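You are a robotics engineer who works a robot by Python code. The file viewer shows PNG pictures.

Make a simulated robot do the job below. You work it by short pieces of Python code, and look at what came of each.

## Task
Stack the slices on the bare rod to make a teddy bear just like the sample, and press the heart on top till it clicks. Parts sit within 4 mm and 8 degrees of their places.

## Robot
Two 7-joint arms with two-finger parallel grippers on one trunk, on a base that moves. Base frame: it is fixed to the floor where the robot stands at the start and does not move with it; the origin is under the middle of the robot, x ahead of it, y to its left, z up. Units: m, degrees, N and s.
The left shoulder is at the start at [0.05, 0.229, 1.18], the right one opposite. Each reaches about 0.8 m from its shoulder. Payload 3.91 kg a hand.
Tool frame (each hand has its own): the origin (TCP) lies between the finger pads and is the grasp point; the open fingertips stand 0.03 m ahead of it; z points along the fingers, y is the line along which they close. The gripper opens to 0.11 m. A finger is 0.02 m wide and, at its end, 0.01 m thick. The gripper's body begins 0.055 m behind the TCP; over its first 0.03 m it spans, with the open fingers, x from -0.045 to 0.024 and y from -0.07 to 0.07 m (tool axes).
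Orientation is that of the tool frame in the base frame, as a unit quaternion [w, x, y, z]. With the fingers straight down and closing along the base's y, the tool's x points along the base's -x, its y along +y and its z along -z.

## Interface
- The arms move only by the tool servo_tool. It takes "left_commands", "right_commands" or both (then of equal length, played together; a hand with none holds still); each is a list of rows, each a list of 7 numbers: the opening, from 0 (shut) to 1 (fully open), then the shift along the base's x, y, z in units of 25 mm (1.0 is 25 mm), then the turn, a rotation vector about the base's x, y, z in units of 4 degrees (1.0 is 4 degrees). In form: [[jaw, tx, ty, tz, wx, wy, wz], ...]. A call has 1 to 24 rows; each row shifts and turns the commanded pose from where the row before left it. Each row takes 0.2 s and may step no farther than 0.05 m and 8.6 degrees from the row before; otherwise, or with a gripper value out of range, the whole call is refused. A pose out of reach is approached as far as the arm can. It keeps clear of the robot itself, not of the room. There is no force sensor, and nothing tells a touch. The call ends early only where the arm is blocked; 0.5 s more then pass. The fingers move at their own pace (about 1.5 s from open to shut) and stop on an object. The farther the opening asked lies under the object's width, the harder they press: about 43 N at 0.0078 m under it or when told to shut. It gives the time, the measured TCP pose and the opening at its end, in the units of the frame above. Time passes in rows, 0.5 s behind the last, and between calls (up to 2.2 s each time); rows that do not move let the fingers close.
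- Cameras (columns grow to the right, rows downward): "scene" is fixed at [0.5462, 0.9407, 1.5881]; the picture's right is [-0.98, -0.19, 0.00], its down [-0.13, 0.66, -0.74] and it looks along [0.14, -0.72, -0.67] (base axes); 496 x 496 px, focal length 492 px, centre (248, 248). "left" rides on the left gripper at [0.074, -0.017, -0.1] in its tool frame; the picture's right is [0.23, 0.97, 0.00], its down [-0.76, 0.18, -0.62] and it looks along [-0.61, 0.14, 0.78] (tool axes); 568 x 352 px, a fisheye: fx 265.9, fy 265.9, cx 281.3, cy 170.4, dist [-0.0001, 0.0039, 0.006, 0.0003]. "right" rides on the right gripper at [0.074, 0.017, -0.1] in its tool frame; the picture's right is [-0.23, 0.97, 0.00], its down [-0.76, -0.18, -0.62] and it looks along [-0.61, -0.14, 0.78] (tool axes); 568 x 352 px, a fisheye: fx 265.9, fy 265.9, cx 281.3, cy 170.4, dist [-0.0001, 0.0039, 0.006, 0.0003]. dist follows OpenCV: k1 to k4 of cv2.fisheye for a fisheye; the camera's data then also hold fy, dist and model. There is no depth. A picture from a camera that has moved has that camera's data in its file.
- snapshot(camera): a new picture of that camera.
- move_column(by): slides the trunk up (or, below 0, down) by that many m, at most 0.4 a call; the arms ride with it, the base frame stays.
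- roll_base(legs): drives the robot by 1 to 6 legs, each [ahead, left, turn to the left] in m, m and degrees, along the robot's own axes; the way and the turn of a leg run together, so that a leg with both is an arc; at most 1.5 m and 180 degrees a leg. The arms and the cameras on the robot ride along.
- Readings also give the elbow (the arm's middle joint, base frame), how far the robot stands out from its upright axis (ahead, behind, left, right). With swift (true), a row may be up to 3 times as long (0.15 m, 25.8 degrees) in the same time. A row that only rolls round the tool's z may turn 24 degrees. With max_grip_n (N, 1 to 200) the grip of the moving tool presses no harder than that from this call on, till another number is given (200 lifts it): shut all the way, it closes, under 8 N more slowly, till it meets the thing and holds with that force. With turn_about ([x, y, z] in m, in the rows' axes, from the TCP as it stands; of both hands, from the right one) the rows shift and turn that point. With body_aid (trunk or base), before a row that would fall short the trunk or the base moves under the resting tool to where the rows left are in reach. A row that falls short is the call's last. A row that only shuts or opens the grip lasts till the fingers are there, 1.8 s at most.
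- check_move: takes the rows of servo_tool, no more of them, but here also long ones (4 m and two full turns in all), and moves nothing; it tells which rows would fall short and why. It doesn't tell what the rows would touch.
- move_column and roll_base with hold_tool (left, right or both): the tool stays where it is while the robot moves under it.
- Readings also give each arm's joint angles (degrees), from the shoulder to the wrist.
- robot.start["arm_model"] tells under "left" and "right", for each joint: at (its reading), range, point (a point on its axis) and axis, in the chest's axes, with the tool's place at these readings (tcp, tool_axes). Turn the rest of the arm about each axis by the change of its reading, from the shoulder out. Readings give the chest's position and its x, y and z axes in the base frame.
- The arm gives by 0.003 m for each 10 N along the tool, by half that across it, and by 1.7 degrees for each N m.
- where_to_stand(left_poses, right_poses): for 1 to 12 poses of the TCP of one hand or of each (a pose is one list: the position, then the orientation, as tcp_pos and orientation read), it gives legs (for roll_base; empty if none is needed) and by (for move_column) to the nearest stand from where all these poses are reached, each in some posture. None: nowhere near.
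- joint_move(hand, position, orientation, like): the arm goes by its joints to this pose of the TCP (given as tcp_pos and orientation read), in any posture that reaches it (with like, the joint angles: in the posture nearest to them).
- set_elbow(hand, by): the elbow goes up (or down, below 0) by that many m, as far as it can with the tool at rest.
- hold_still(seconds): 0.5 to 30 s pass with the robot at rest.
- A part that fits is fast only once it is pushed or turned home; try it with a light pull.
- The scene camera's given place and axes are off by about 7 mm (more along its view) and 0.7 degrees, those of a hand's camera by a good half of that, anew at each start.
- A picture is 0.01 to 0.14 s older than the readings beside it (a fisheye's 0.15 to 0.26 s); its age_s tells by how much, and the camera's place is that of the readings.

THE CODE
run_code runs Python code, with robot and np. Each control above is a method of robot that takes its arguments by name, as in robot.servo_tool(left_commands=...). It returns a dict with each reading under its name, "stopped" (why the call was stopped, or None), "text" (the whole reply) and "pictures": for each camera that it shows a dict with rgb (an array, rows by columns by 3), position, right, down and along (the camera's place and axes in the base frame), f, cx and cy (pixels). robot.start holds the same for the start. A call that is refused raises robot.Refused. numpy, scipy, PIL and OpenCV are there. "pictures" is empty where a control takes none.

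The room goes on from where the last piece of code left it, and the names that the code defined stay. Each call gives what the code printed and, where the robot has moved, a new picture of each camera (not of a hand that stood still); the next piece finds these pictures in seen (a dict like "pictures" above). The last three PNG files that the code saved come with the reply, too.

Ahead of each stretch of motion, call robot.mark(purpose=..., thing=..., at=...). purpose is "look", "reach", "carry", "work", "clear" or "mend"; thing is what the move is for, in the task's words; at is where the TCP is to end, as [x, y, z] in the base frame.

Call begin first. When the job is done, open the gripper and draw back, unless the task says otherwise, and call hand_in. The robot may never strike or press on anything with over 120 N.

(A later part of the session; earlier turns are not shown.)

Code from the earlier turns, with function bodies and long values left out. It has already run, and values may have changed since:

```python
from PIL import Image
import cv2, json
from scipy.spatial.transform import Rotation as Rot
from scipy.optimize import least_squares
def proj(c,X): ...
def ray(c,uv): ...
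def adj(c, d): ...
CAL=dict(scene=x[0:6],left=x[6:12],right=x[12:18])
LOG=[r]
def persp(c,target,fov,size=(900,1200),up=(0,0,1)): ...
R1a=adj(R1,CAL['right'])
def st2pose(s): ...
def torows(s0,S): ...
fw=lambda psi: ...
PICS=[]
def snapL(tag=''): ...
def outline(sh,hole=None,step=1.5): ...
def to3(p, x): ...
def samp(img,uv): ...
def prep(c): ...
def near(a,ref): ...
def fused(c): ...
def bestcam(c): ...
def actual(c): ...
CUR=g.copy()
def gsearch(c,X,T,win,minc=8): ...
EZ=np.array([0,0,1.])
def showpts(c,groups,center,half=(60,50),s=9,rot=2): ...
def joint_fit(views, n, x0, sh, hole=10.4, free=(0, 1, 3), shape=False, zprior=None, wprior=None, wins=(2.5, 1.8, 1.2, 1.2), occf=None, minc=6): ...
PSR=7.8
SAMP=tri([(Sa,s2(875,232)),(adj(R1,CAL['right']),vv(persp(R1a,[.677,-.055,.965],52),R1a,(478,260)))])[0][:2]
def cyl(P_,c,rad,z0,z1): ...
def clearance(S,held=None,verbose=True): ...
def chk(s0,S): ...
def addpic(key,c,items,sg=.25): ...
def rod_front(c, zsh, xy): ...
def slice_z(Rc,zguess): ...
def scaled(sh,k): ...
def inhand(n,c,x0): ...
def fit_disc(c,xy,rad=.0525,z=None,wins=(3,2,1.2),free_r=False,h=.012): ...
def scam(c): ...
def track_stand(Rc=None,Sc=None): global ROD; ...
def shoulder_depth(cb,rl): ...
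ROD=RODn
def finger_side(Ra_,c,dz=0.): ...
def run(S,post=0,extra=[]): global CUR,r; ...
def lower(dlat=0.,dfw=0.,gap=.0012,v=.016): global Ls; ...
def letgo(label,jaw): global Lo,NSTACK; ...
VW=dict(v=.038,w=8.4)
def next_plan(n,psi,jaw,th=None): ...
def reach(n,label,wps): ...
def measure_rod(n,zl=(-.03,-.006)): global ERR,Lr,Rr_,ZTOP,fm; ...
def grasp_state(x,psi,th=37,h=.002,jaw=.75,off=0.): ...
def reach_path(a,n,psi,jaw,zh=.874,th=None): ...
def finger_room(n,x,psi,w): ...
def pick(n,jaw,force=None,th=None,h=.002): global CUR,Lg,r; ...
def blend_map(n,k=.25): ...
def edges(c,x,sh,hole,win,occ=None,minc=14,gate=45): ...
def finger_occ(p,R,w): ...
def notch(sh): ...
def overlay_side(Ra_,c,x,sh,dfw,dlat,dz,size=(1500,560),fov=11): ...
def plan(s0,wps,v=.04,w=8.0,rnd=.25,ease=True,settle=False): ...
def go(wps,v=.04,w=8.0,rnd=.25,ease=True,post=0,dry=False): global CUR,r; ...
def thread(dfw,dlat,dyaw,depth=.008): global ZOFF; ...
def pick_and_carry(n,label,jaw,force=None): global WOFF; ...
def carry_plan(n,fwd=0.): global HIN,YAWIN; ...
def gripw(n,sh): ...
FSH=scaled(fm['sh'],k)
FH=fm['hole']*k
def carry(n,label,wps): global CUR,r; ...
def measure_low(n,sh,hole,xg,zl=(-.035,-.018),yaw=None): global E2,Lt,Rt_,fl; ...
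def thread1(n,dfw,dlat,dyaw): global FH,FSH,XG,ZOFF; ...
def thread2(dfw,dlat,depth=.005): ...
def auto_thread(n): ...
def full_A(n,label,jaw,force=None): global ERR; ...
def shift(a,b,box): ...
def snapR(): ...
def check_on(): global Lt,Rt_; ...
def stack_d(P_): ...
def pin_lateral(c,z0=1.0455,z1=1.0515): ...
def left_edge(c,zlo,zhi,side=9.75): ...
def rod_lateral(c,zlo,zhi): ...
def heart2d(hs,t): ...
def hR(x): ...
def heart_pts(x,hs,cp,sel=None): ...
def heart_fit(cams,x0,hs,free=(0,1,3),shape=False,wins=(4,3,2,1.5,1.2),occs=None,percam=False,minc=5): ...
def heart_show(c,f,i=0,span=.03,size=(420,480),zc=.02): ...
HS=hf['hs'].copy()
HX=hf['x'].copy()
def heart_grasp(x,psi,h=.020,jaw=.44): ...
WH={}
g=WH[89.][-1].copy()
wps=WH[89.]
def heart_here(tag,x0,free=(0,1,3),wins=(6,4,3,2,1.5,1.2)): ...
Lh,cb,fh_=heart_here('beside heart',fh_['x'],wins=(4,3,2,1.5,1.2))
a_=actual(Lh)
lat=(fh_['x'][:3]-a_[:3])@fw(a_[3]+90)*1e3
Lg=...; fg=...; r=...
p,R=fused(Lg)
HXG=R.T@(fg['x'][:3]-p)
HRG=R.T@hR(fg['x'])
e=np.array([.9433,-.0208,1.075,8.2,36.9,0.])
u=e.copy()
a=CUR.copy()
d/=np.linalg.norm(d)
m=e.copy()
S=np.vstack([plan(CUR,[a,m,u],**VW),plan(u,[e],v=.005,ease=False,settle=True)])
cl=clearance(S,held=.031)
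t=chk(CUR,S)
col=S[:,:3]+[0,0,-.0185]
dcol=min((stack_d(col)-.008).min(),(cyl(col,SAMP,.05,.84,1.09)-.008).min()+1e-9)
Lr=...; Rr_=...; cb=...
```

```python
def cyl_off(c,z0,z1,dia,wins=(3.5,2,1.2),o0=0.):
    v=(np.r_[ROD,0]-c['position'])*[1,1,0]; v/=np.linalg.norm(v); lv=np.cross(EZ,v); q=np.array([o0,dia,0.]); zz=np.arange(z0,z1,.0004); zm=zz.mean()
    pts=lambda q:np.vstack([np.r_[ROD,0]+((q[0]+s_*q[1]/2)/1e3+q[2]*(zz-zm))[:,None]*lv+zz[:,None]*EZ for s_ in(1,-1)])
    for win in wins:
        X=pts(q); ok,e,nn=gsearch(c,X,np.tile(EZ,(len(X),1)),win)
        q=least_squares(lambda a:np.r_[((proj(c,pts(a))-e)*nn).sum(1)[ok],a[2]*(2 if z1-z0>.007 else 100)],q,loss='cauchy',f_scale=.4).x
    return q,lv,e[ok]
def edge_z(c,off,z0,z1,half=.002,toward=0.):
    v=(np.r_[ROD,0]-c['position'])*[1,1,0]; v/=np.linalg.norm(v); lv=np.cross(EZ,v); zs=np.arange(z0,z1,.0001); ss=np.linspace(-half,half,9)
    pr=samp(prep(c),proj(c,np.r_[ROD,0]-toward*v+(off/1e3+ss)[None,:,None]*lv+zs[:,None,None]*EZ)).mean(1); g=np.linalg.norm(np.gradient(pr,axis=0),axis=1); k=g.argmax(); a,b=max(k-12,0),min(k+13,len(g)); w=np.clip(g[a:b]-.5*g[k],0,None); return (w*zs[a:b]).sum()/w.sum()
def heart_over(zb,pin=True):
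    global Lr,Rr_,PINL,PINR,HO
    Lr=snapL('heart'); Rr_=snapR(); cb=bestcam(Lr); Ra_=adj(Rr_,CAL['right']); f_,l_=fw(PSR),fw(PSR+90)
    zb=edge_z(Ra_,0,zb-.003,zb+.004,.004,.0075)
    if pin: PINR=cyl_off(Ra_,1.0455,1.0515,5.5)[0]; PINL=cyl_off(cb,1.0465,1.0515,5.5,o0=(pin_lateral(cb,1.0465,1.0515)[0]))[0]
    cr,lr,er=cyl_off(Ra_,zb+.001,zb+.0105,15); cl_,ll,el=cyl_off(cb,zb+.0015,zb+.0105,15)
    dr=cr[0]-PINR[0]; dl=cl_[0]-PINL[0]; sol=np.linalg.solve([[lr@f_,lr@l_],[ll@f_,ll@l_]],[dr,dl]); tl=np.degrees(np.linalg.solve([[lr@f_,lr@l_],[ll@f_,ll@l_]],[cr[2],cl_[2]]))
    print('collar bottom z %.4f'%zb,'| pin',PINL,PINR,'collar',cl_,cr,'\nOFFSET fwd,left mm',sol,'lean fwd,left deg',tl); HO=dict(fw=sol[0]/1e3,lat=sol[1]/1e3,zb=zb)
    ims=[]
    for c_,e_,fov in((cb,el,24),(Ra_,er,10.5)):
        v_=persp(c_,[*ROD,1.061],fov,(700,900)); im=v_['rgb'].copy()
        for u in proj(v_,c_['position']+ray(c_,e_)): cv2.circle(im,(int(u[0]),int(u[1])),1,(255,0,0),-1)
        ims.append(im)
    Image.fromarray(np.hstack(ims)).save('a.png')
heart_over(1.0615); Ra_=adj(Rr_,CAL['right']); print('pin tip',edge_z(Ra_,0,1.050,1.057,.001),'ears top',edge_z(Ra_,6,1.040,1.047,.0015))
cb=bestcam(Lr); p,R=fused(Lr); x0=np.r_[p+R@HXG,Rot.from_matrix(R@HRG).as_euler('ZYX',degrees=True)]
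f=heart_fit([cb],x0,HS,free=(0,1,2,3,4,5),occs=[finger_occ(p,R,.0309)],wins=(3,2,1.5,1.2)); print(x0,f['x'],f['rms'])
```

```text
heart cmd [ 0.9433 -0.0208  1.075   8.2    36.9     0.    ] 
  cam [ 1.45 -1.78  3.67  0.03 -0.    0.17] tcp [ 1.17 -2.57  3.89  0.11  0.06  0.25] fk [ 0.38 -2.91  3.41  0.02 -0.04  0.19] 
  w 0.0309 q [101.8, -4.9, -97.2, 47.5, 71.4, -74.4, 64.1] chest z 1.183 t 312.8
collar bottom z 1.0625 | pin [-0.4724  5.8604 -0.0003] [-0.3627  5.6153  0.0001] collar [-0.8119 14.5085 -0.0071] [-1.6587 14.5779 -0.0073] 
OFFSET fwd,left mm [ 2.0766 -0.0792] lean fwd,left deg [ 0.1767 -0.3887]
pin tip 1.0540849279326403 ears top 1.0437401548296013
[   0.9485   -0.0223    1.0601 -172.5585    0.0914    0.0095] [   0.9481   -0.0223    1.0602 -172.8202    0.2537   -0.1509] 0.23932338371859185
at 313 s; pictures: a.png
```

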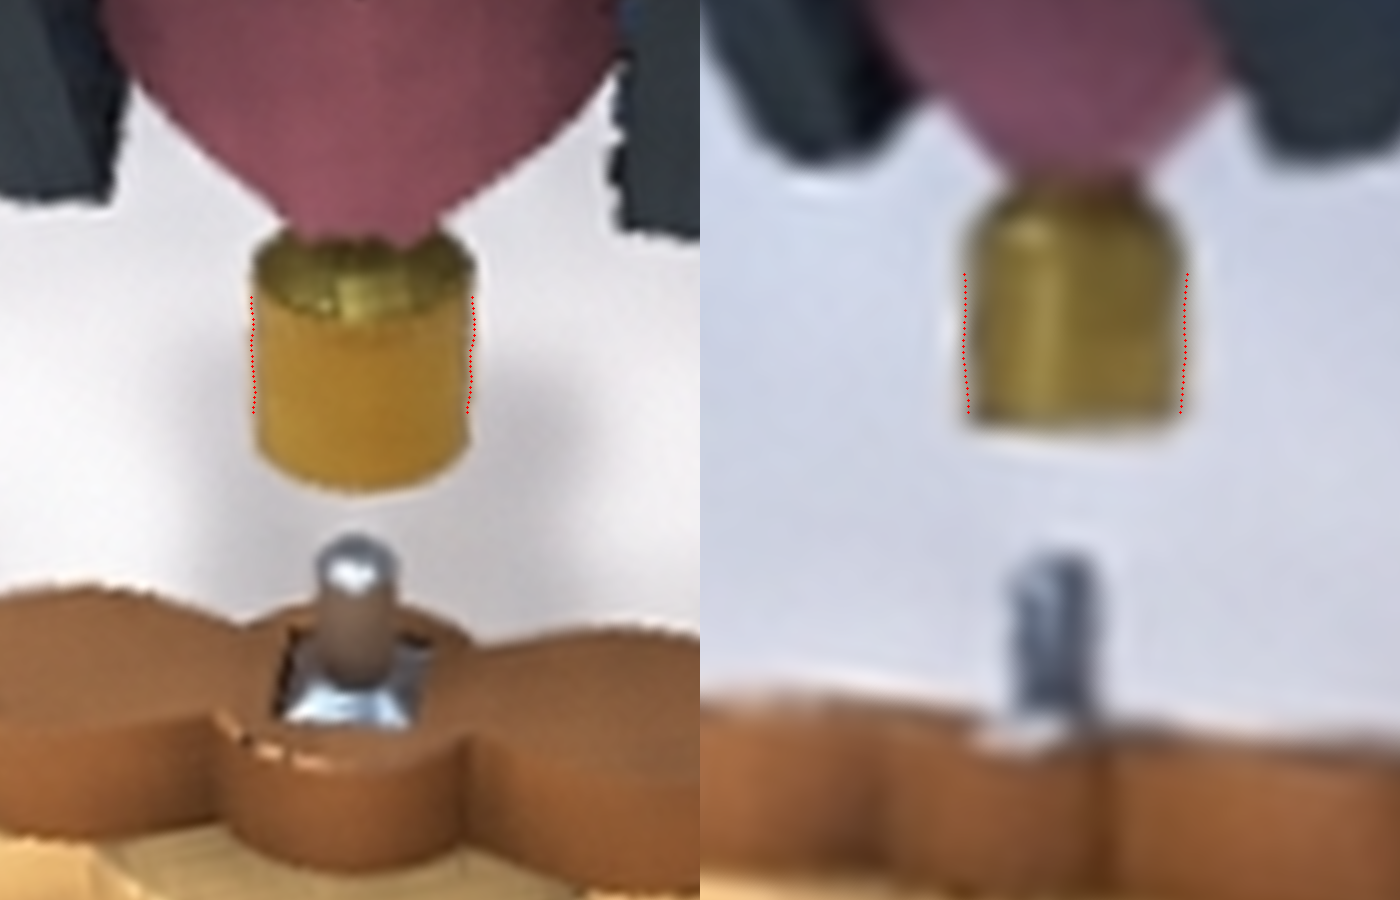

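```python
t1=CUR.copy(); t1[:3]+=-.0020*fw(PSR)+.0000*fw(PSR+90); t1[2]-=.003; t2=t1.copy(); t2[2]-=.0025
run(np.vstack([plan(CUR,[t1],v=.004,ease=False),plan(t1,[t2],v=.003,ease=False,settle=True)])); heart_over(1.0565)
```

```text
heart cmd [ 0.9413 -0.0211  1.0695  8.2    36.9     0.    ] 
  cam [ 1.76 -1.57  4.73 -0.01 -0.01  0.11] tcp [-1.05 -0.6   4.19  0.21  0.06  0.21] fk [-0.73 -3.06  3.94 -0.03 -0.03  0.21] 
  w 0.0309 q [101.5, -4.3, -97.4, 49.2, 70.9, -74.4, 65.3] chest z 1.183 t 313.5
collar bottom z 1.0574 | pin [-0.5326  5.7972 -0.0001] [-0.4072  5.5559 -0.0001] collar [ 0.0779 14.8293 -0.0048] [ 0.8273 14.5383 -0.001 ] 
OFFSET fwd,left mm [-1.4855  0.4384] lean fwd,left deg [-0.3359 -0.3162]
at 314 s; pictures: scene, left, a.png
```

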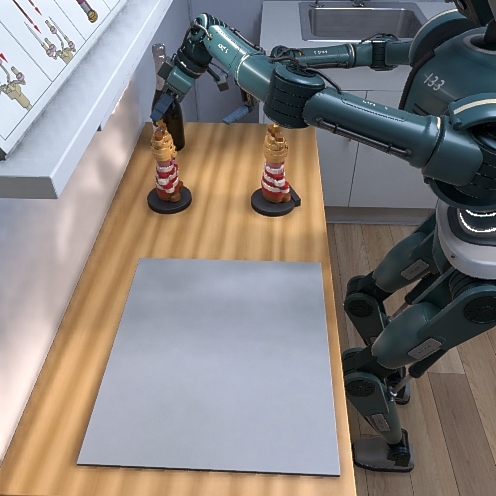

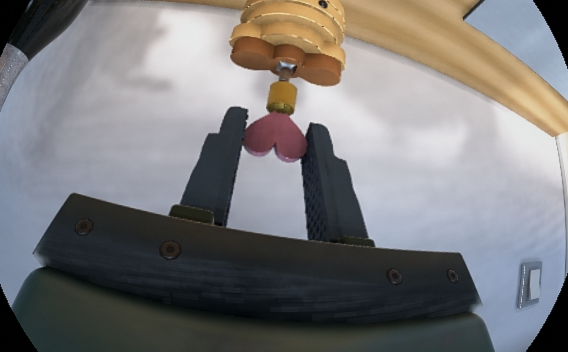

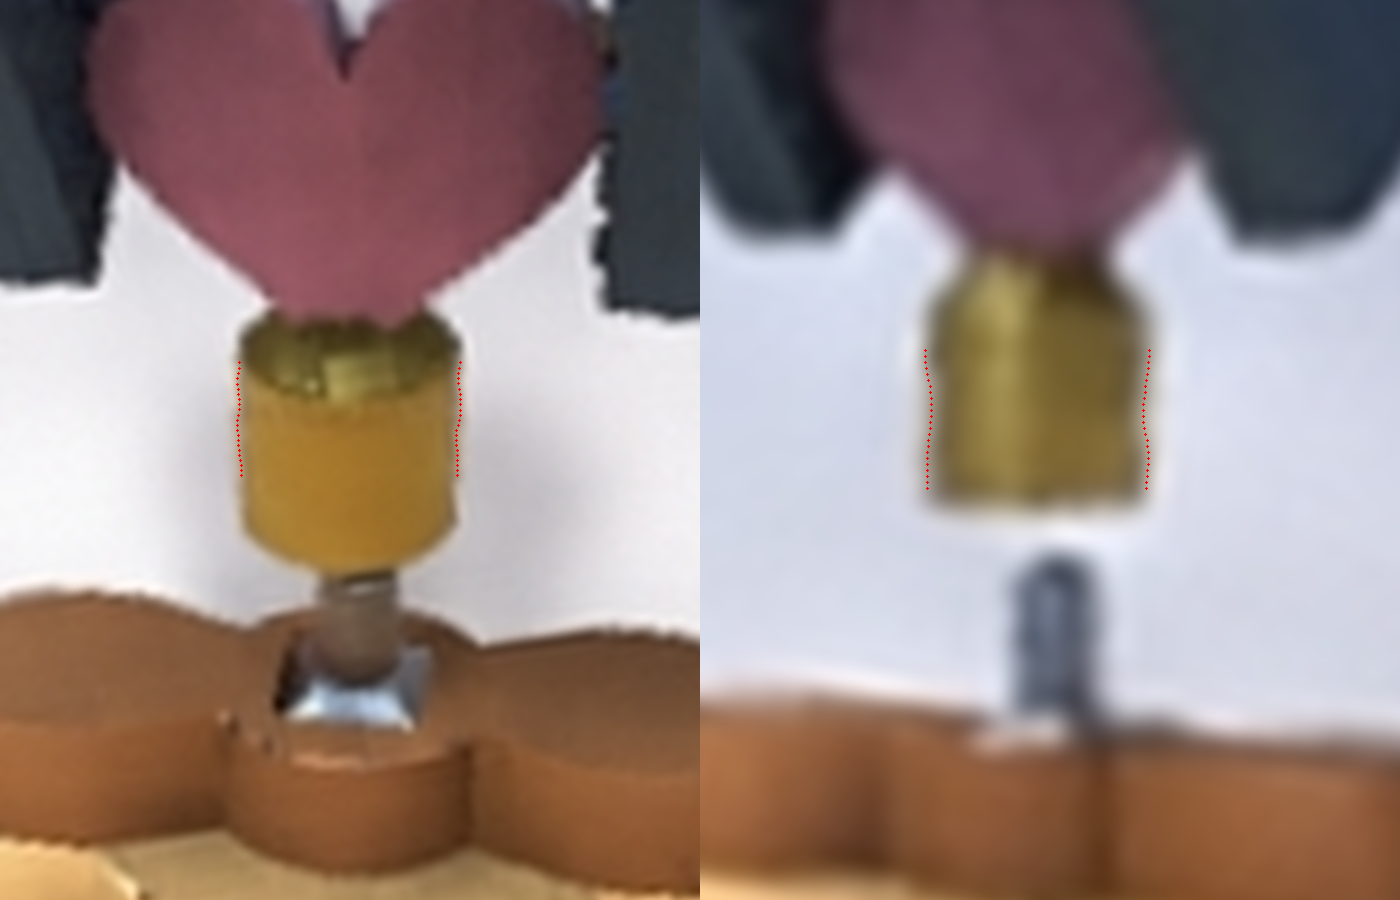

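```python
t1=CUR.copy(); t1[:3]+=.0011*fw(PSR)-.0003*fw(PSR+90); t1[2]-=.0022
run(plan(CUR,[t1],v=.0015,ease=False,settle=True)); heart_over(1.055)
```

```text
heart cmd [ 0.9424 -0.0212  1.0673  8.2    36.9     0.    ] 
  cam [-0.06 -2.21  4.02  0.01 -0.07  0.18] tcp [-2.08 -2.35  3.29  0.21  0.06  0.21] fk [-0.87 -2.9   3.51  0.08 -0.    0.25] 
  w 0.0309 q [101.2, -4.5, -97.5, 48.8, 70.7, -74.2, 65.3] chest z 1.183 t 314.4
collar bottom z 1.0539 | pin [-0.2137  6.3125  0.0002] [-0.3593  5.3884 -0.0001] collar [-0.6634 14.8405 -0.0036] [-0.7507 14.6805  0.0063] 
OFFSET fwd,left mm [ 0.0539 -0.4465] lean fwd,left deg [-1.0738 -0.3408]
at 314 s; pictures: scene, a.png
```

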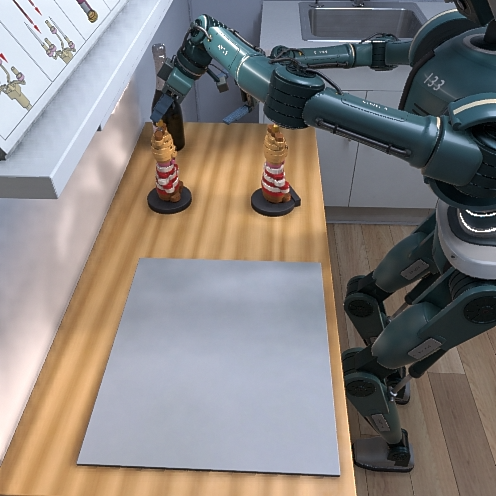

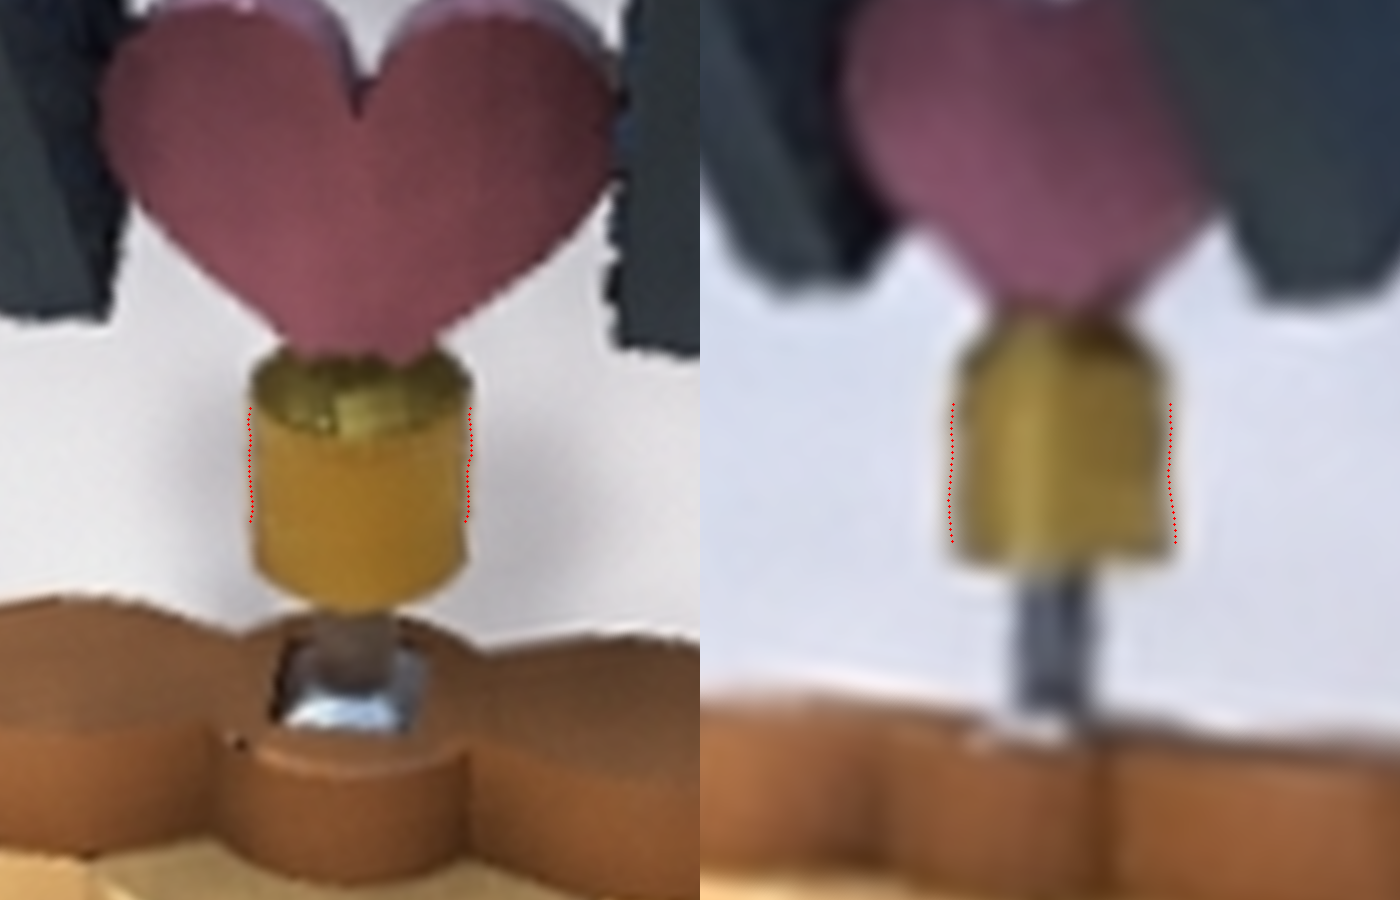

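```python
robot.mark(purpose='work',thing='heart, pressed onto the pin till it clicks',at=[float(v) for v in st2pose(np.r_[CUR[:2],1.057,CUR[3:]])[0]])
t1=CUR.copy(); t1[:3]+=.00025*fw(PSR+90); t1[2]-=.006
run(plan(CUR,[t1],v=.002,ease=False,settle=True))
def heart_state(zb):
    global Lr,Rr_,fhs
    Lr=snapL('heart'); Rr_=snapR(); cb=bestcam(Lr); Ra_=adj(Rr_,CAL['right']); p,R=fused(Lr); x0=np.r_[p+R@HXG,Rot.from_matrix(R@HRG).as_euler('ZYX',degrees=True)]; best=None
    for dz in(0,.002,.004):
        f=heart_fit([cb],x0+[0,0,dz,0,0,0],HS,free=(0,1,2,3,4,5),occs=[finger_occ(p,R,r['left_gripper_width'])],wins=(3,2,1.5,1.2))
        if best is None or f['rms']<best['rms']-.03: best=f
    fhs=f=best; print('slip in hand mm',np.round((f['x'][:3]-x0[:3])*1e3,2),'yaw,pitch,roll',np.round(f['x'][3:],1),'rms %.2f'%f['rms'])
    g=heart_fit([Ra_],[*ROD,zb,PSR+180,0,0],HS,free=(0,1,2),wins=(3,2,1.5,1.2),occs=[lambda cp,X:X[:,2]>zb+.024]); 
    cr=cyl_off(Ra_,zb+.002,zb+.0105,15)[0]; print('side: collar',cr,'model z %.4f'%g['x'][2],'bottom edge %.4f'%edge_z(Ra_,cr[0]+4.8,zb-.002,zb+.005,.001,.0058),'cone edge %.4f %.4f'%(edge_z(Ra_,cr[0]+5.8,zb+.010,zb+.019,.0004),edge_z(Ra_,cr[0]-5.8,zb+.010,zb+.019,.0004)))
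    raw=robot.snapshot(camera='right')['pictures']['right']['rgb']; print('shift px: stand',shift(Rheart['rgb'],raw,(145,25,175,105))[0],'head',shift(Rheart['rgb'],raw,(262,15,305,62))[0],'sample',shift(Rheart['rgb'],raw,(22,0,48,20))[0])
    Image.fromarray(np.hstack([persp(cb,[*ROD,1.057],26,(700,900))['rgb'],persp(Ra_,[*ROD,1.057],11.5,(700,900))['rgb']])).save('a.png')
Rheart=Rr_; Ra_=adj(Rheart,CAL['right']); print('reference: bottom %.4f cone %.4f %.4f'%(edge_z(Ra_,4.1,1.052,1.058,.001,.0058),edge_z(Ra_,5.1,1.064,1.073,.0004),edge_z(Ra_,-6.5,1.064,1.073,.0004)))
heart_state(1.048)
```

```text
reference: bottom 1.0535 cone 1.0682 1.0682
heart cmd [ 0.9424 -0.021   1.0613  8.2    36.9     0.    ] 
  cam [ 0.67 -2.43  3.01 -0.05 -0.02  0.13] tcp [-0.36 -2.06  3.25 -0.04 -0.2   0.19] fk [-0.42 -3.4   3.27  0.05 -0.05  0.28] 
  w 0.0309 q [100.6, -4.5, -97.7, 48.9, 70.3, -73.8, 65.6] chest z 1.183 t 315.5
slip in hand mm [-0.7  -0.07  0.27] yaw,pitch,roll [-173.2    0.2   -0.1] rms 0.26
side: collar [-0.6042 14.7892  0.0164] model z 1.0477 bottom edge 1.0483 cone edge 1.0629 1.0628
shift px: stand [ 0.03 -0.01] head [-0.01 -0.  ] sample [0.01 0.02]
at 316 s; pictures: scene, left, a.png
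```

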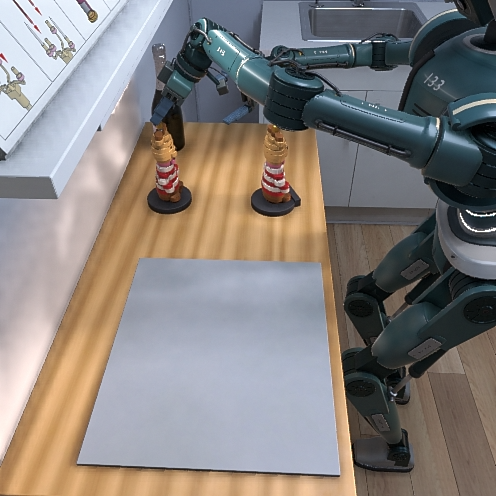

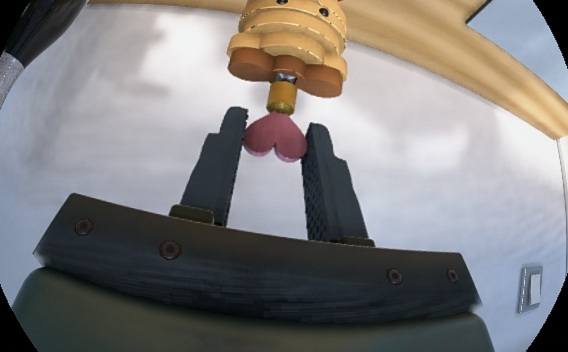

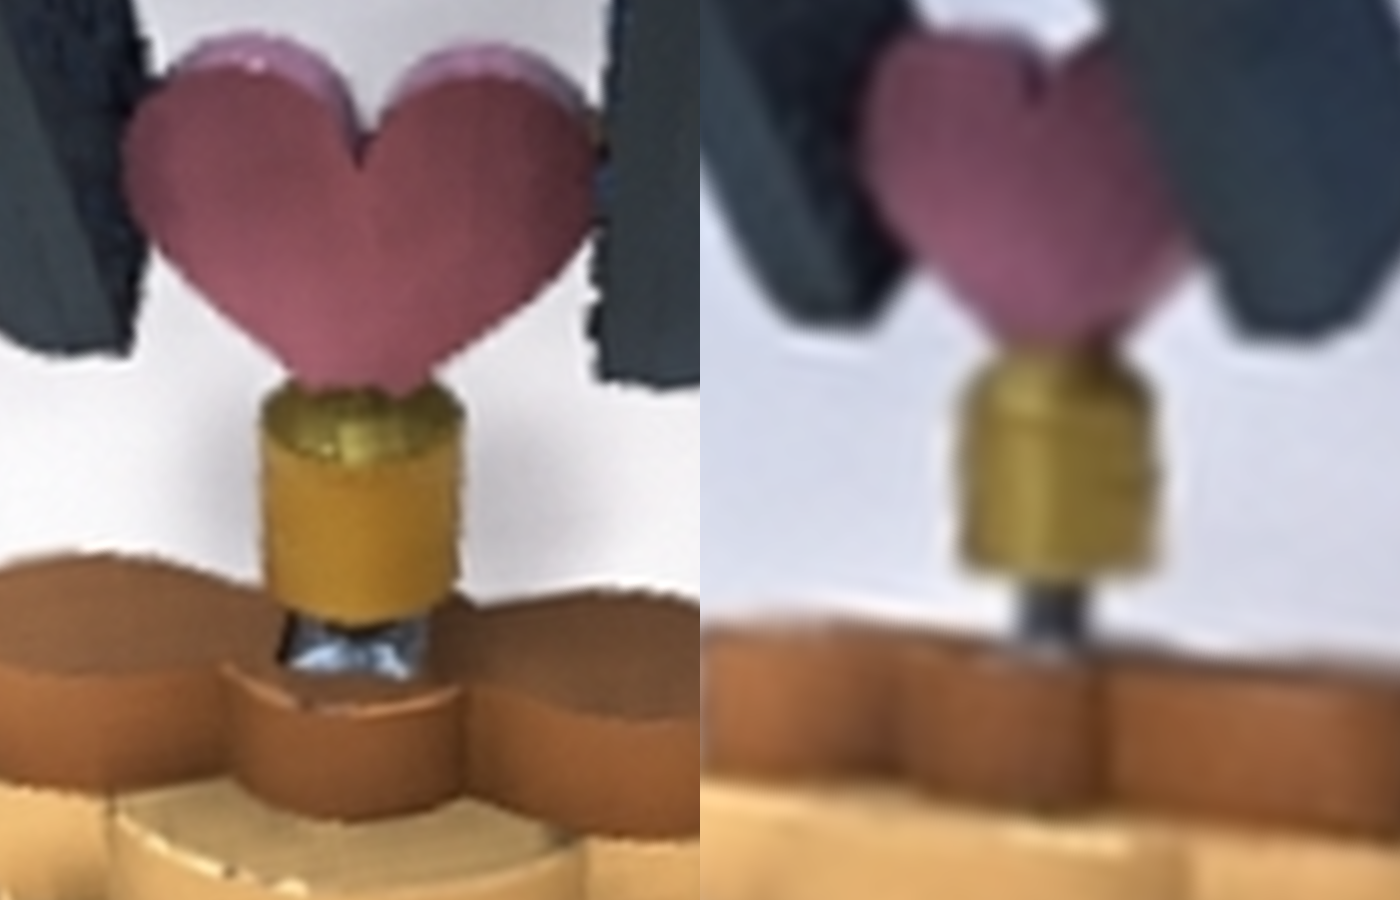

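```python
Z_FREE=CUR[2]-.0481+.043   # commanded height at which the collar just meets the top slice
t1=CUR.copy(); t1[2]=Z_FREE-.007
S=plan(CUR,[t1],v=.0016,ease=False,settle=True); rows=[[0,0,0,0,0,0,0]]+torows(CUR,S)
r=robot.servo_tool(left_commands=rows,max_grip_n=36); LOG.append(r); print(r['stopped'])
if not r['stopped']: CUR=S[-1].copy()
else: print(r['text'])
heart_state(1.0435)
```

```text
None
heart cmd [ 0.9424 -0.021   1.0492  8.2    36.9     0.    ] 
  cam [ 0.68 -2.   12.47  0.01  0.44 -0.12] tcp [-0.2  -1.4  13.27  0.14  0.51 -0.04] fk [-1.29 -1.3  10.53 -0.04  0.46 -0.04] 
  w 0.0304 q [100.1, -4.0, -97.7, 49.9, 69.3, -73.2, 66.5] chest z 1.1822 t 317.6
slip in hand mm [-0.7   0.01  0.26] yaw,pitch,roll [-170.6    0.8   -0.2] rms 0.23
side: collar [-0.6345 14.4978  0.0064] model z 1.0426 bottom edge 1.0417 cone edge 1.0580 1.0577
shift px: stand [0.02 0.37] head [-0.44  0.63] sample [-0.65  1.14]
at 318 s; pictures: scene, left, a.png
```

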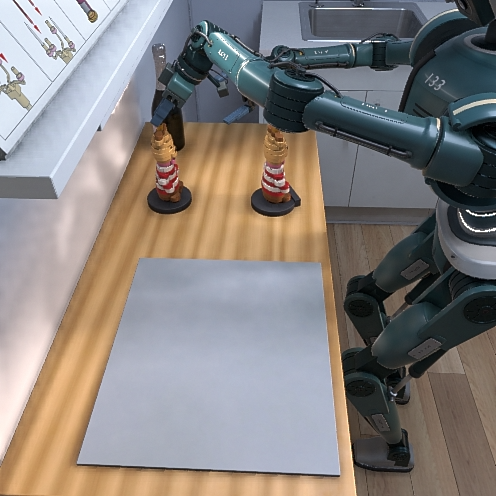

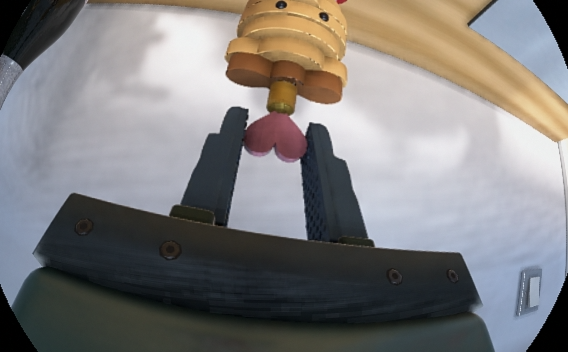

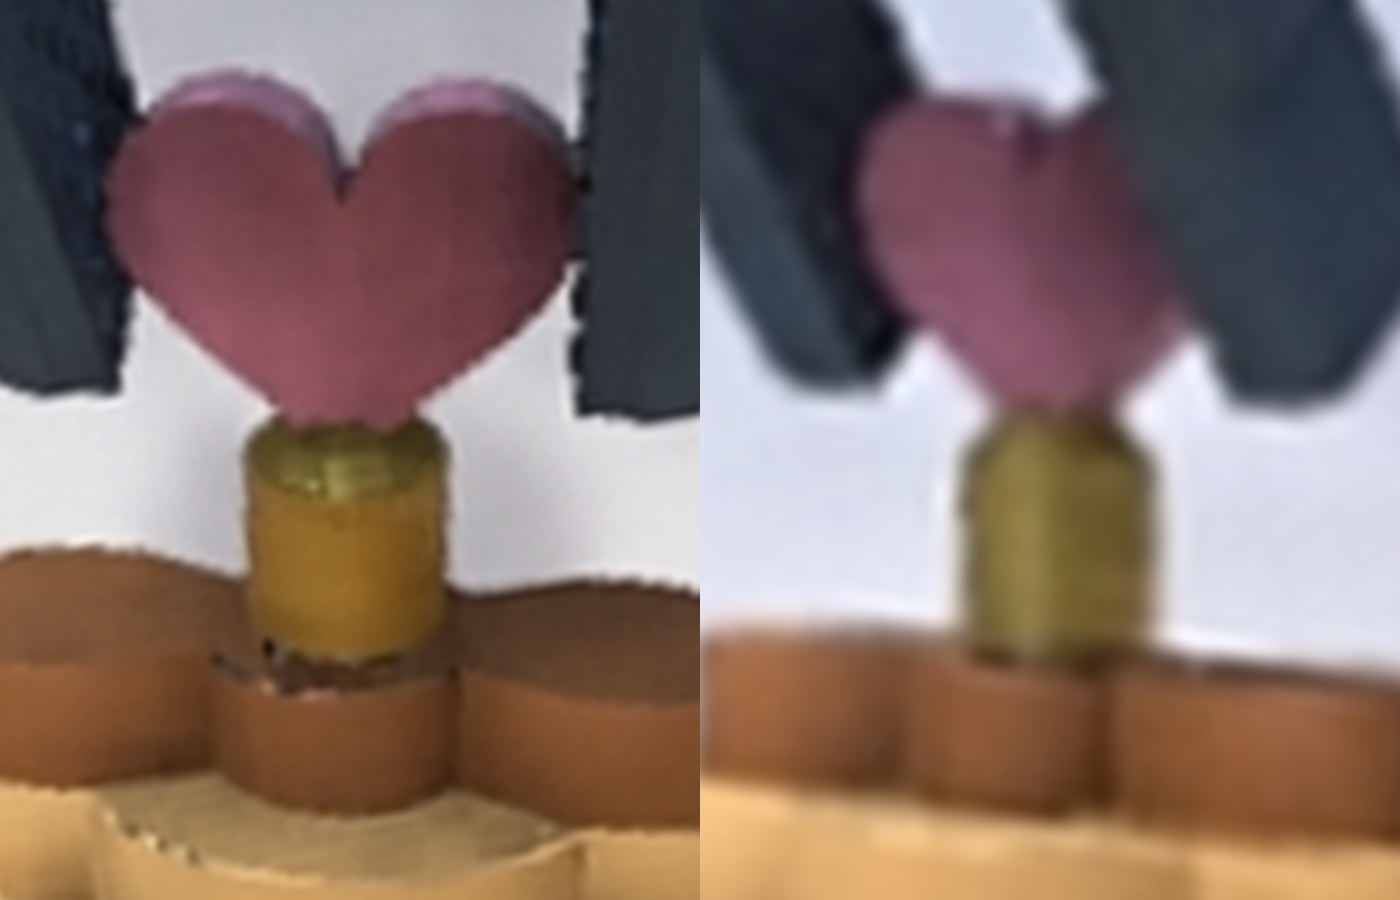

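```python
def gap_left(c):
    cb=bestcam(c); p,R=fused(c); x0=np.r_[p+R@HXG,Rot.from_matrix(R@HRG).as_euler('ZYX',degrees=True)]
    return cb,x0
SHE=FSH; print(SHE,FH)
def ears_fit(cb,z0,xy):
    occ=lambda cp,X:(np.abs((X-np.r_[xy,0])@fw(PSR+90))<.0085)&((X-np.r_[xy,0])@fw(PSR)>-.007)
    best=None
    for dz in(-.002,-.001,0,.001,.002):
        g=joint_fit([(cb,'top')],'',[*xy,z0+dz,PSR+180,0,0],SHE,FH,free=(0,1,2,3),wins=(2.5,1.8,1.2),occf=occ)
        if best is None or g['rms']<best['rms']: best=g
    return best
ims=[]
for c_ in [p_ for p_ in PICS if p_['tag']=='heart'][-3:]:
    cb,x0=gap_left(c_); p,R=fused(c_); f=heart_fit([cb],x0,HS,free=(0,1,2,3,4,5),occs=[finger_occ(p,R,c_['read']['left_gripper_width'])],wins=(3,2,1.5,1.2)); g=ears_fit(cb,1.043,ROD)
    d=f['x'][:3]-cb['position']; s_=((g['x'][:3]-cb['position'])@fw(PSR))/(d@fw(PSR)); Xh=cb['position']+d*s_
    print('heart',f['x'][:3],'ears',g['x'],'rms %.2f'%g['rms'],'gap on common axis mm %.2f'%((Xh[2]-g['x'][2])*1e3),'scale %.4f'%s_)
    po,_,_=outline(SHE,FH,1.); X,_,vis,_=heart_pts(f['x'],HS,cb['position'])
    ims.append(showpts(cb,[(proj(cb,to3(po,g['x'])),(0,255,0),1),(proj(cb,X[vis]),(0,255,255),1)],proj(cb,np.r_[ROD,1.047]),(30,30),8))
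Image.fromarray(np.hstack(ims)).save('a.png')
```

```text
[(np.float64(0.0), np.float64(0.0), np.float64(9.692863090927005), np.float64(10.380111933696828)), (np.float64(0.05231032167894563), np.float64(20.534155348255325), np.float64(8.642949314282879), np.float64(12.54084465174468)), (np.float64(0.05231032167894563), np.float64(-20.534155348255325), np.float64(8.642949314282879), np.float64(12.54084465174468))] 10.727180088034002
heart [ 0.9453 -0.0228  1.0527] ears [  0.9448  -0.0223   1.0415 187.7964   0.       0.    ] rms 0.34 gap on common axis mm 11.43 scale 0.9967
heart [ 0.946  -0.0229  1.0462] ears [  0.9458  -0.0225   1.0404 187.5801   0.       0.    ] rms 0.28 gap on common axis mm 5.87 scale 0.9990
heart [ 0.9459 -0.0218  1.0432] ears [  0.9455  -0.0216   1.0418 187.4003   0.       0.    ] rms 0.34 gap on common axis mm 1.59 scale 0.9974
at 318 s; pictures: a.png
```

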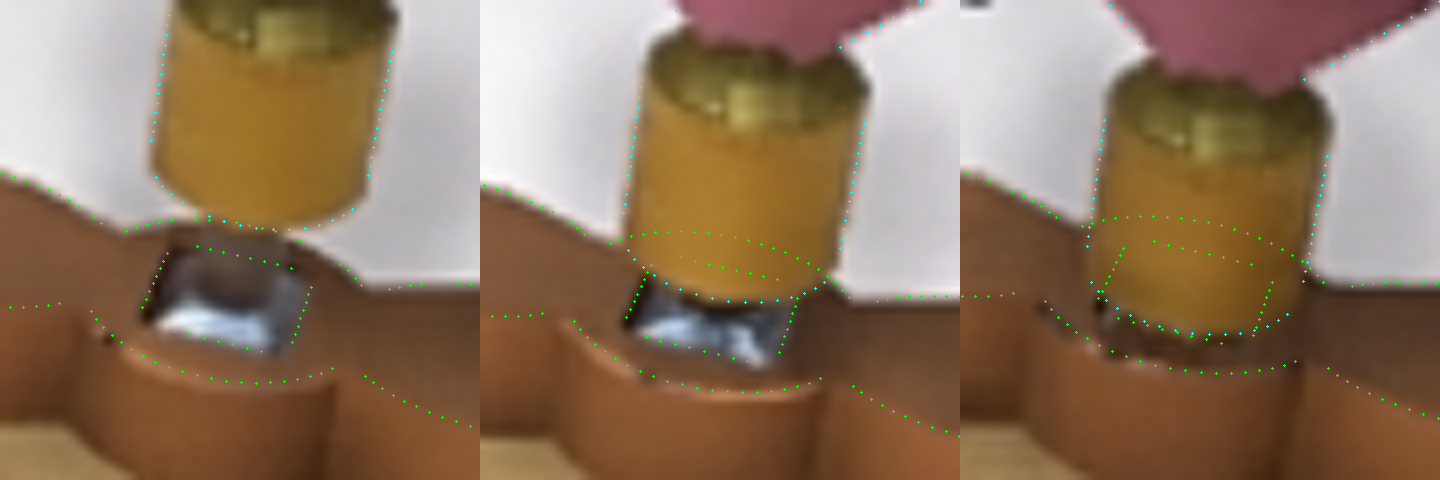

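```python
def rel_height(c,C,face):
    global ROD
    keep=ROD.copy(); ROD=np.array(C[:2],float)
    try:
        cr=cyl_off(c,1.0465,1.0545,15,wins=(4,2,1.2))[0]; cone=[edge_z(c,cr[0]+s_*5.8,1.054,1.063,.0004) for s_ in(1,-1)]
        v=(np.r_[ROD,0]-c['position'])*[1,1,0]; v/=np.linalg.norm(v); lv=np.cross(EZ,v); O=np.r_[ROD,0]+cr[0]/1e3*lv; out=[]
        for P0 in (O-.0097*v, O+.0205*fw(face+90)+.0087*fw(face), O-.0205*fw(face+90)+.0087*fw(face)):
            zs=np.arange(1.027,1.038,.0001); pr=samp(prep(c),proj(c,P0+np.linspace(-.002,.002,9)[None,:,None]*lv+zs[:,None,None]*EZ)).mean(1); g=np.linalg.norm(np.gradient(pr,axis=0),axis=1); k=g.argmax(); a,b=max(k-12,0),min(k+13,len(g)); w=np.clip(g[a:b]-.5*g[k],0,None); out.append((w*zs[a:b]).sum()/w.sum())
        print('collar',np.round(cr,2),'cone',np.round(cone,4),'ear slice underside',np.round(out,4),'cone over underside mm %.2f'%((np.mean(cone)-np.mean(out))*1e3))
    finally: ROD=keep
rel_height(R1a,SAMP,211.5)
Ra_=adj(snapR(),CAL['right']); rel_height(Ra_,ROD,187.8)
print(np.linalg.norm(R1a['position']-np.r_[SAMP[:2],1.05]),np.linalg.norm(Ra_['position']-np.r_[ROD,1.05]))
Image.fromarray(np.hstack([persp(R1a,[*SAMP[:2],1.052],np.degrees(2*np.arctan(.036/np.linalg.norm(R1a['position']-np.r_[SAMP[:2],1.05]))),(700,800))['rgb'],persp(Ra_,[*ROD,1.052],np.degrees(2*np.arctan(.036/np.linalg.norm(Ra_['position']-np.r_[ROD,1.05]))),(700,800))['rgb']])).save('a.png')
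```

```text
collar [ 1.34 14.7  -0.  ] cone [1.0585 1.061 ] ear slice underside [1.0343 1.0347 1.0352] cone over underside mm 24.96
collar [-0.67 14.5   0.02] cone [1.058  1.0577] ear slice underside [1.0309 1.0308 1.0313] cone over underside mm 26.88
0.3132061708243177 0.3274078241326626
at 318 s; pictures: a.png
```

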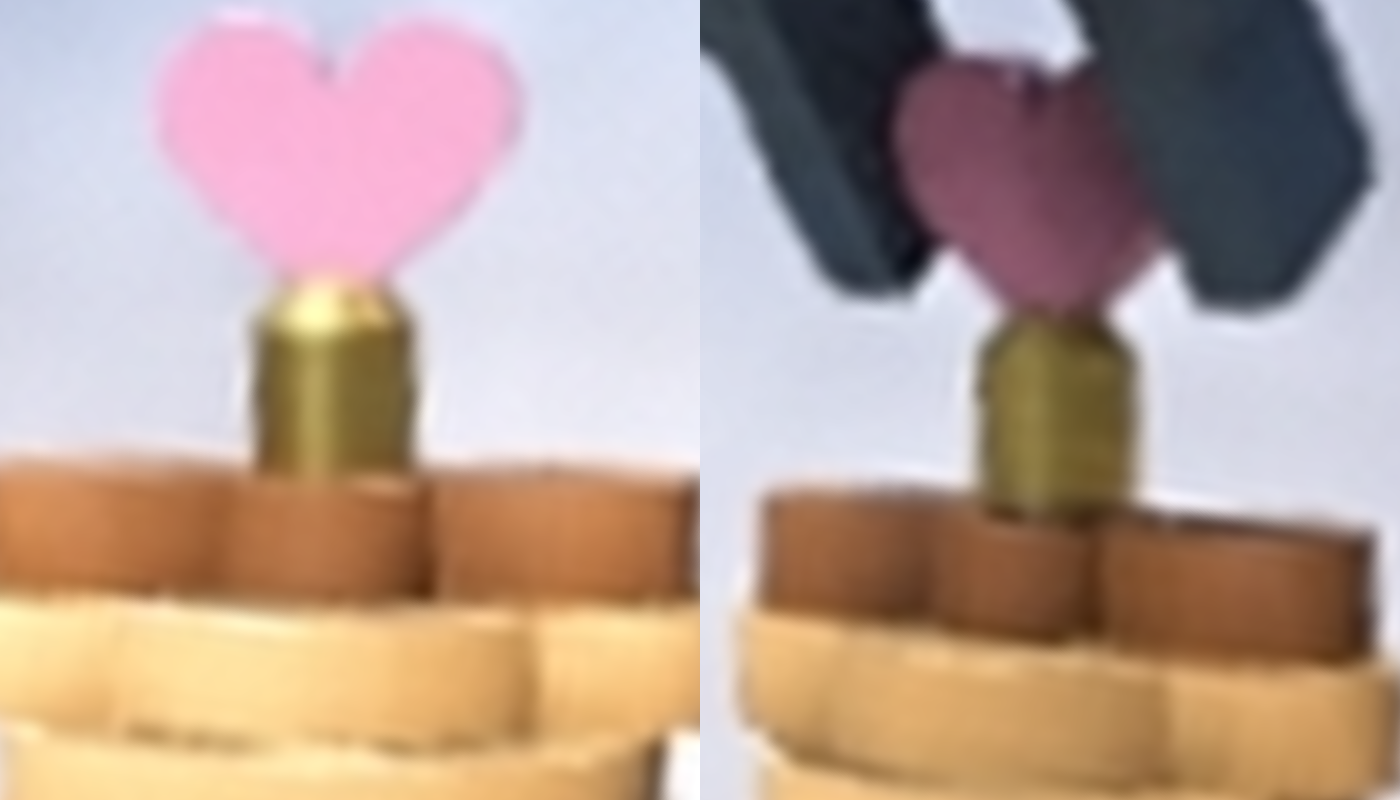

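```python
t1=CUR.copy(); t1[2]-=.004
run(plan(CUR,[t1],v=.0016,ease=False,settle=True)); heart_state(1.0435)
def gap_now():
    c_=Lr; cb,x0=gap_left(c_); p,R=fused(c_); f=heart_fit([cb],x0,HS,free=(0,1,2,3,4,5),occs=[finger_occ(p,R,c_['read']['left_gripper_width'])],wins=(3,2,1.5,1.2)); g=ears_fit(cb,1.0425,ROD)
    d=f['x'][:3]-cb['position']; s_=((g['x'][:3]-cb['position'])@fw(PSR))/(d@fw(PSR)); Xh=cb['position']+d*s_
    print('ears',g['x'],'rms %.2f'%g['rms'],'gap on common axis mm %.2f'%((Xh[2]-g['x'][2])*1e3),'scale %.4f'%s_); rel_height(adj(Rr_,CAL['right']),ROD,187.8)
gap_now()
PH=[p_ for p_ in PICS if p_['tag']=='heart']; print('ears in hand picture moved px',shift(PH[-2]['rgb'],PH[-1]['rgb'],(225,45,345,80)),'heart',shift(PH[-2]['rgb'],PH[-1]['rgb'],(252,95,300,165)))
```

```text
heart cmd [ 0.9424 -0.021   1.0452  8.2    36.9     0.    ] 
  cam [ 0.83 -3.03 16.97  0.08  0.89 -0.17] tcp [-0.22 -1.5  17.22 -0.04  0.86 -0.25] fk [-1.33 -1.31 13.68 -0.01  0.78 -0.08] 
  w 0.0304 q [100.0, -3.9, -97.8, 50.2, 68.9, -73.0, 66.9] chest z 1.1822 t 318.5
slip in hand mm [-0.93 -0.06  0.33] yaw,pitch,roll [-172.3    0.9    0.1] rms 0.26
side: collar [-0.6943 14.4441 -0.0105] model z 1.0424 bottom edge 1.0419 cone edge 1.0581 1.0576
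shift px: stand [-0.11  0.57] head [-0.63  0.85] sample [-0.82  1.51]
ears [  0.9454  -0.0221   1.042  187.5342   0.       0.    ] rms 0.36 gap on common axis mm 1.65 scale 0.9965
collar [-0.68 14.47 -0.  ] cone [1.0581 1.0576] ear slice underside [1.0309 1.0308 1.0308] cone over underside mm 27.05
ears in hand picture moved px (array([ 0.04, -0.26], dtype=float32), 0.98) heart (array([ 0.01, -0.04], dtype=float32), 0.99)
at 319 s; pictures: scene, a.png
```

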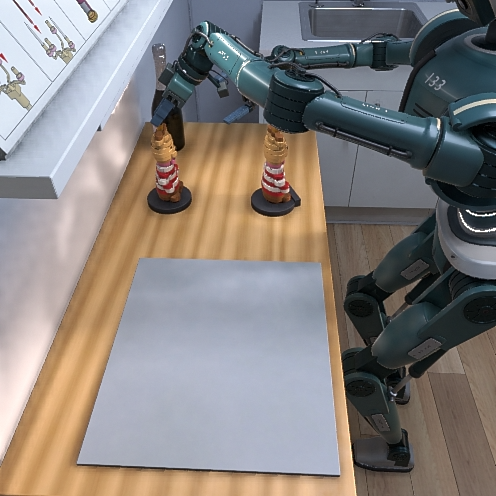

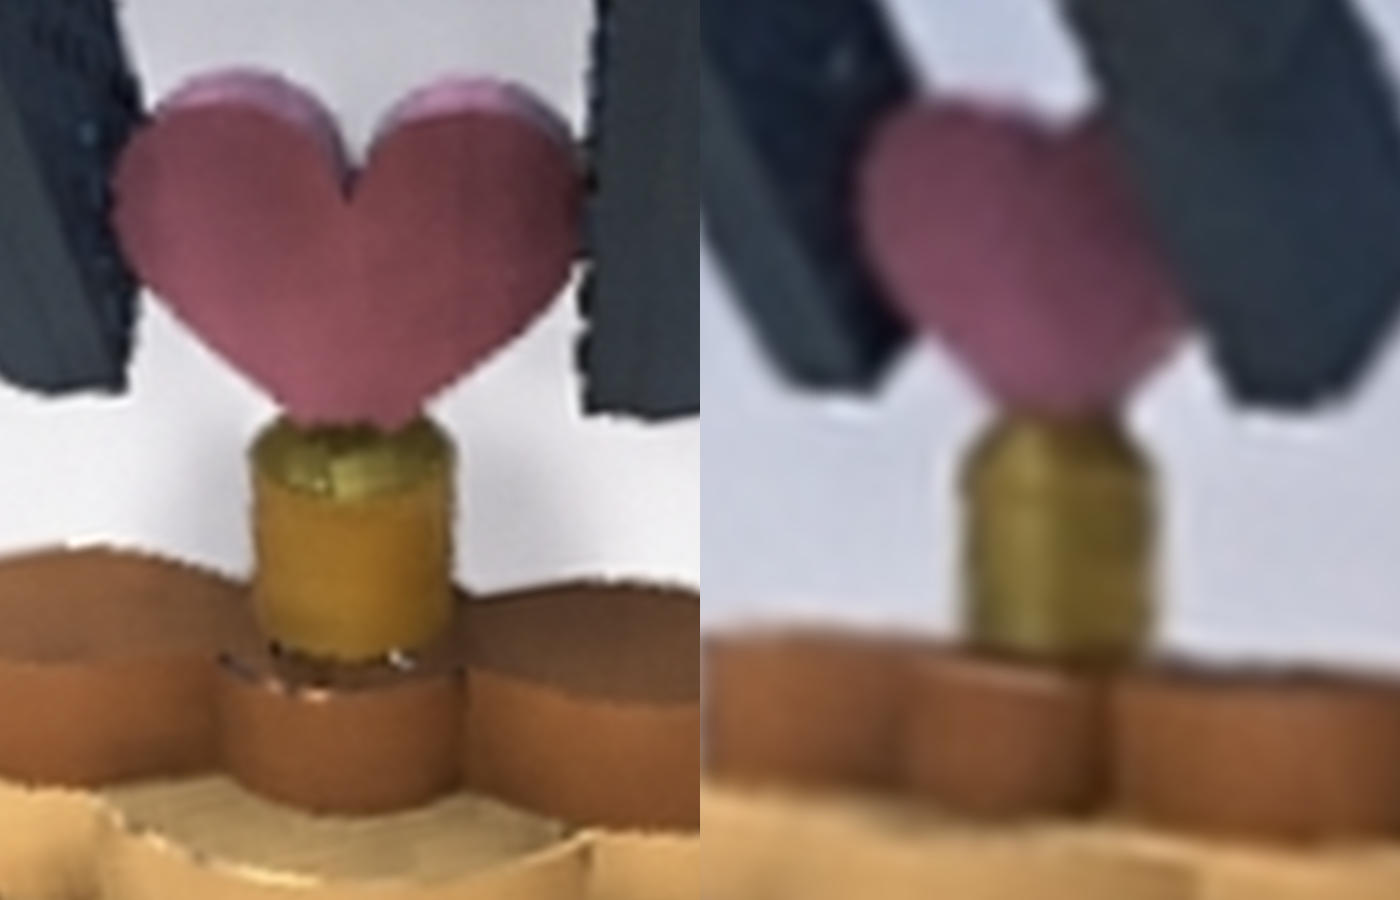

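```python
robot.mark(purpose='work',thing='heart, light pull to check that it has clicked',at=[float(v) for v in st2pose(np.r_[CUR[:2],Z_FREE+.0045,CUR[3:]])[0]])
t1=CUR.copy(); t1[2]=Z_FREE
run(plan(CUR,[t1],v=.004,ease=False,settle=True)); heart_state(1.0435); gap_now(); L_rest=Lr; R_rest=robot.snapshot(camera='right')['pictures']['right']['rgb']; S_rest=robot.snapshot(camera='scene')['pictures']['scene']['rgb']
t1=CUR.copy(); t1[2]=Z_FREE+.0045; S=plan(CUR,[t1],v=.0015,ease=False,settle=True)
r=robot.servo_tool(left_commands=torows(CUR,S),max_grip_n=6); LOG.append(r); print(r['stopped']); CUR=S[-1].copy()
heart_state(1.0435); gap_now()
R_pull=robot.snapshot(camera='right')['pictures']['right']['rgb']
print('side picture, rest to pull:',{k_:shift(R_rest,R_pull,b_)[0] for k_,b_ in dict(stand=(145,25,175,105),head=(262,15,305,62),collar=(316,26,332,44),finger=(332,48,365,66),sample=(22,0,48,20),shelf=(470,0,505,25)).items()})
print('hand picture: ears',shift(L_rest['rgb'],Lr['rgb'],(225,45,345,80)),'heart',shift(L_rest['rgb'],Lr['rgb'],(252,95,300,165)))
```

```text
heart cmd [ 0.9424 -0.021   1.0562  8.2    36.9     0.    ] 
  cam [ 0.66 -1.83  5.77 -0.05  0.39 -0.09] tcp [-0.1  -1.36  6.33 -0.    0.29 -0.1 ] fk [-0.83 -2.39  5.66 -0.06  0.39 -0.07] 
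  w 0.0304 q [100.1, -3.9, -97.4, 50.0, 69.2, -73.4, 66.4] chest z 1.1833 t 319.5
slip in hand mm [-0.89 -0.08  0.33] yaw,pitch,roll [-173.     0.2    0.2] rms 0.29
side: collar [-0.5277 14.6063 -0.0187] model z 1.0433 bottom edge 1.0425 cone edge 1.0584 1.0581
shift px: stand [0.03 0.06] head [-0.2  0.1] sample [-0.08  0.19]
ears [  0.9456  -0.0219   1.0425 187.4248   0.       0.    ] rms 0.33 gap on common axis mm 1.61 scale 0.9980
collar [-0.54 14.65 -0.02] cone [1.0584 1.0581] ear slice underside [1.0309 1.0313 1.0313] cone over underside mm 27.08
None
heart cmd [ 0.9424 -0.021   1.0607  8.2    36.9     0.    ] 
  cam [ 0.7  -1.68  0.8   0.05 -0.5  -0.02] tcp [-0.17 -1.23  1.92  0.14 -0.43  0.03] fk [ 0.41 -2.96  1.47 -0.02 -0.43 -0.11] 
  w 0.0308 q [100.1, -4.2, -96.9, 49.1, 69.9, -73.9, 65.5] chest z 1.1826 t 320.4
slip in hand mm [-0.54 -0.07  0.42] yaw,pitch,roll [-172.3    0.3    0. ] rms 0.26
side: collar [-0.3322 14.6209  0.0092] model z 1.0436 bottom edge 1.0425 cone edge 1.0619 1.0580
shift px: stand [-0.05 -0.14] head [-0.16 -0.26] sample [ 0.09 -0.09]
ears [  0.9462  -0.022    1.0422 187.4742   0.       0.    ] rms 0.30 gap on common axis mm 1.61 scale 0.9991
collar [-0.32 14.66  0.02] cone [1.0621 1.0581] ear slice underside [1.0309 1.0318 1.0313] cone over underside mm 28.74
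side picture, rest to pull: {'stand': array([-0.08, -0.21], dtype=float32), 'head': array([ 0.02, -0.36], dtype=float32), 'collar': array([-0.19, -0.34], dtype=float32), 'finger': array([ 0.17, -0.11], dtype=float32), 'sample': array([ 0.22, -0.22], dtype=float32), 'shelf': array([0.34, 0.09], dtype=float32)}
hand picture: ears (array([-0.13,  0.52], dtype=float32), 0.949) heart (array([-0.15,  0.06], dtype=float32), 0.983)
at 320 s; pictures: scene, a.png
```

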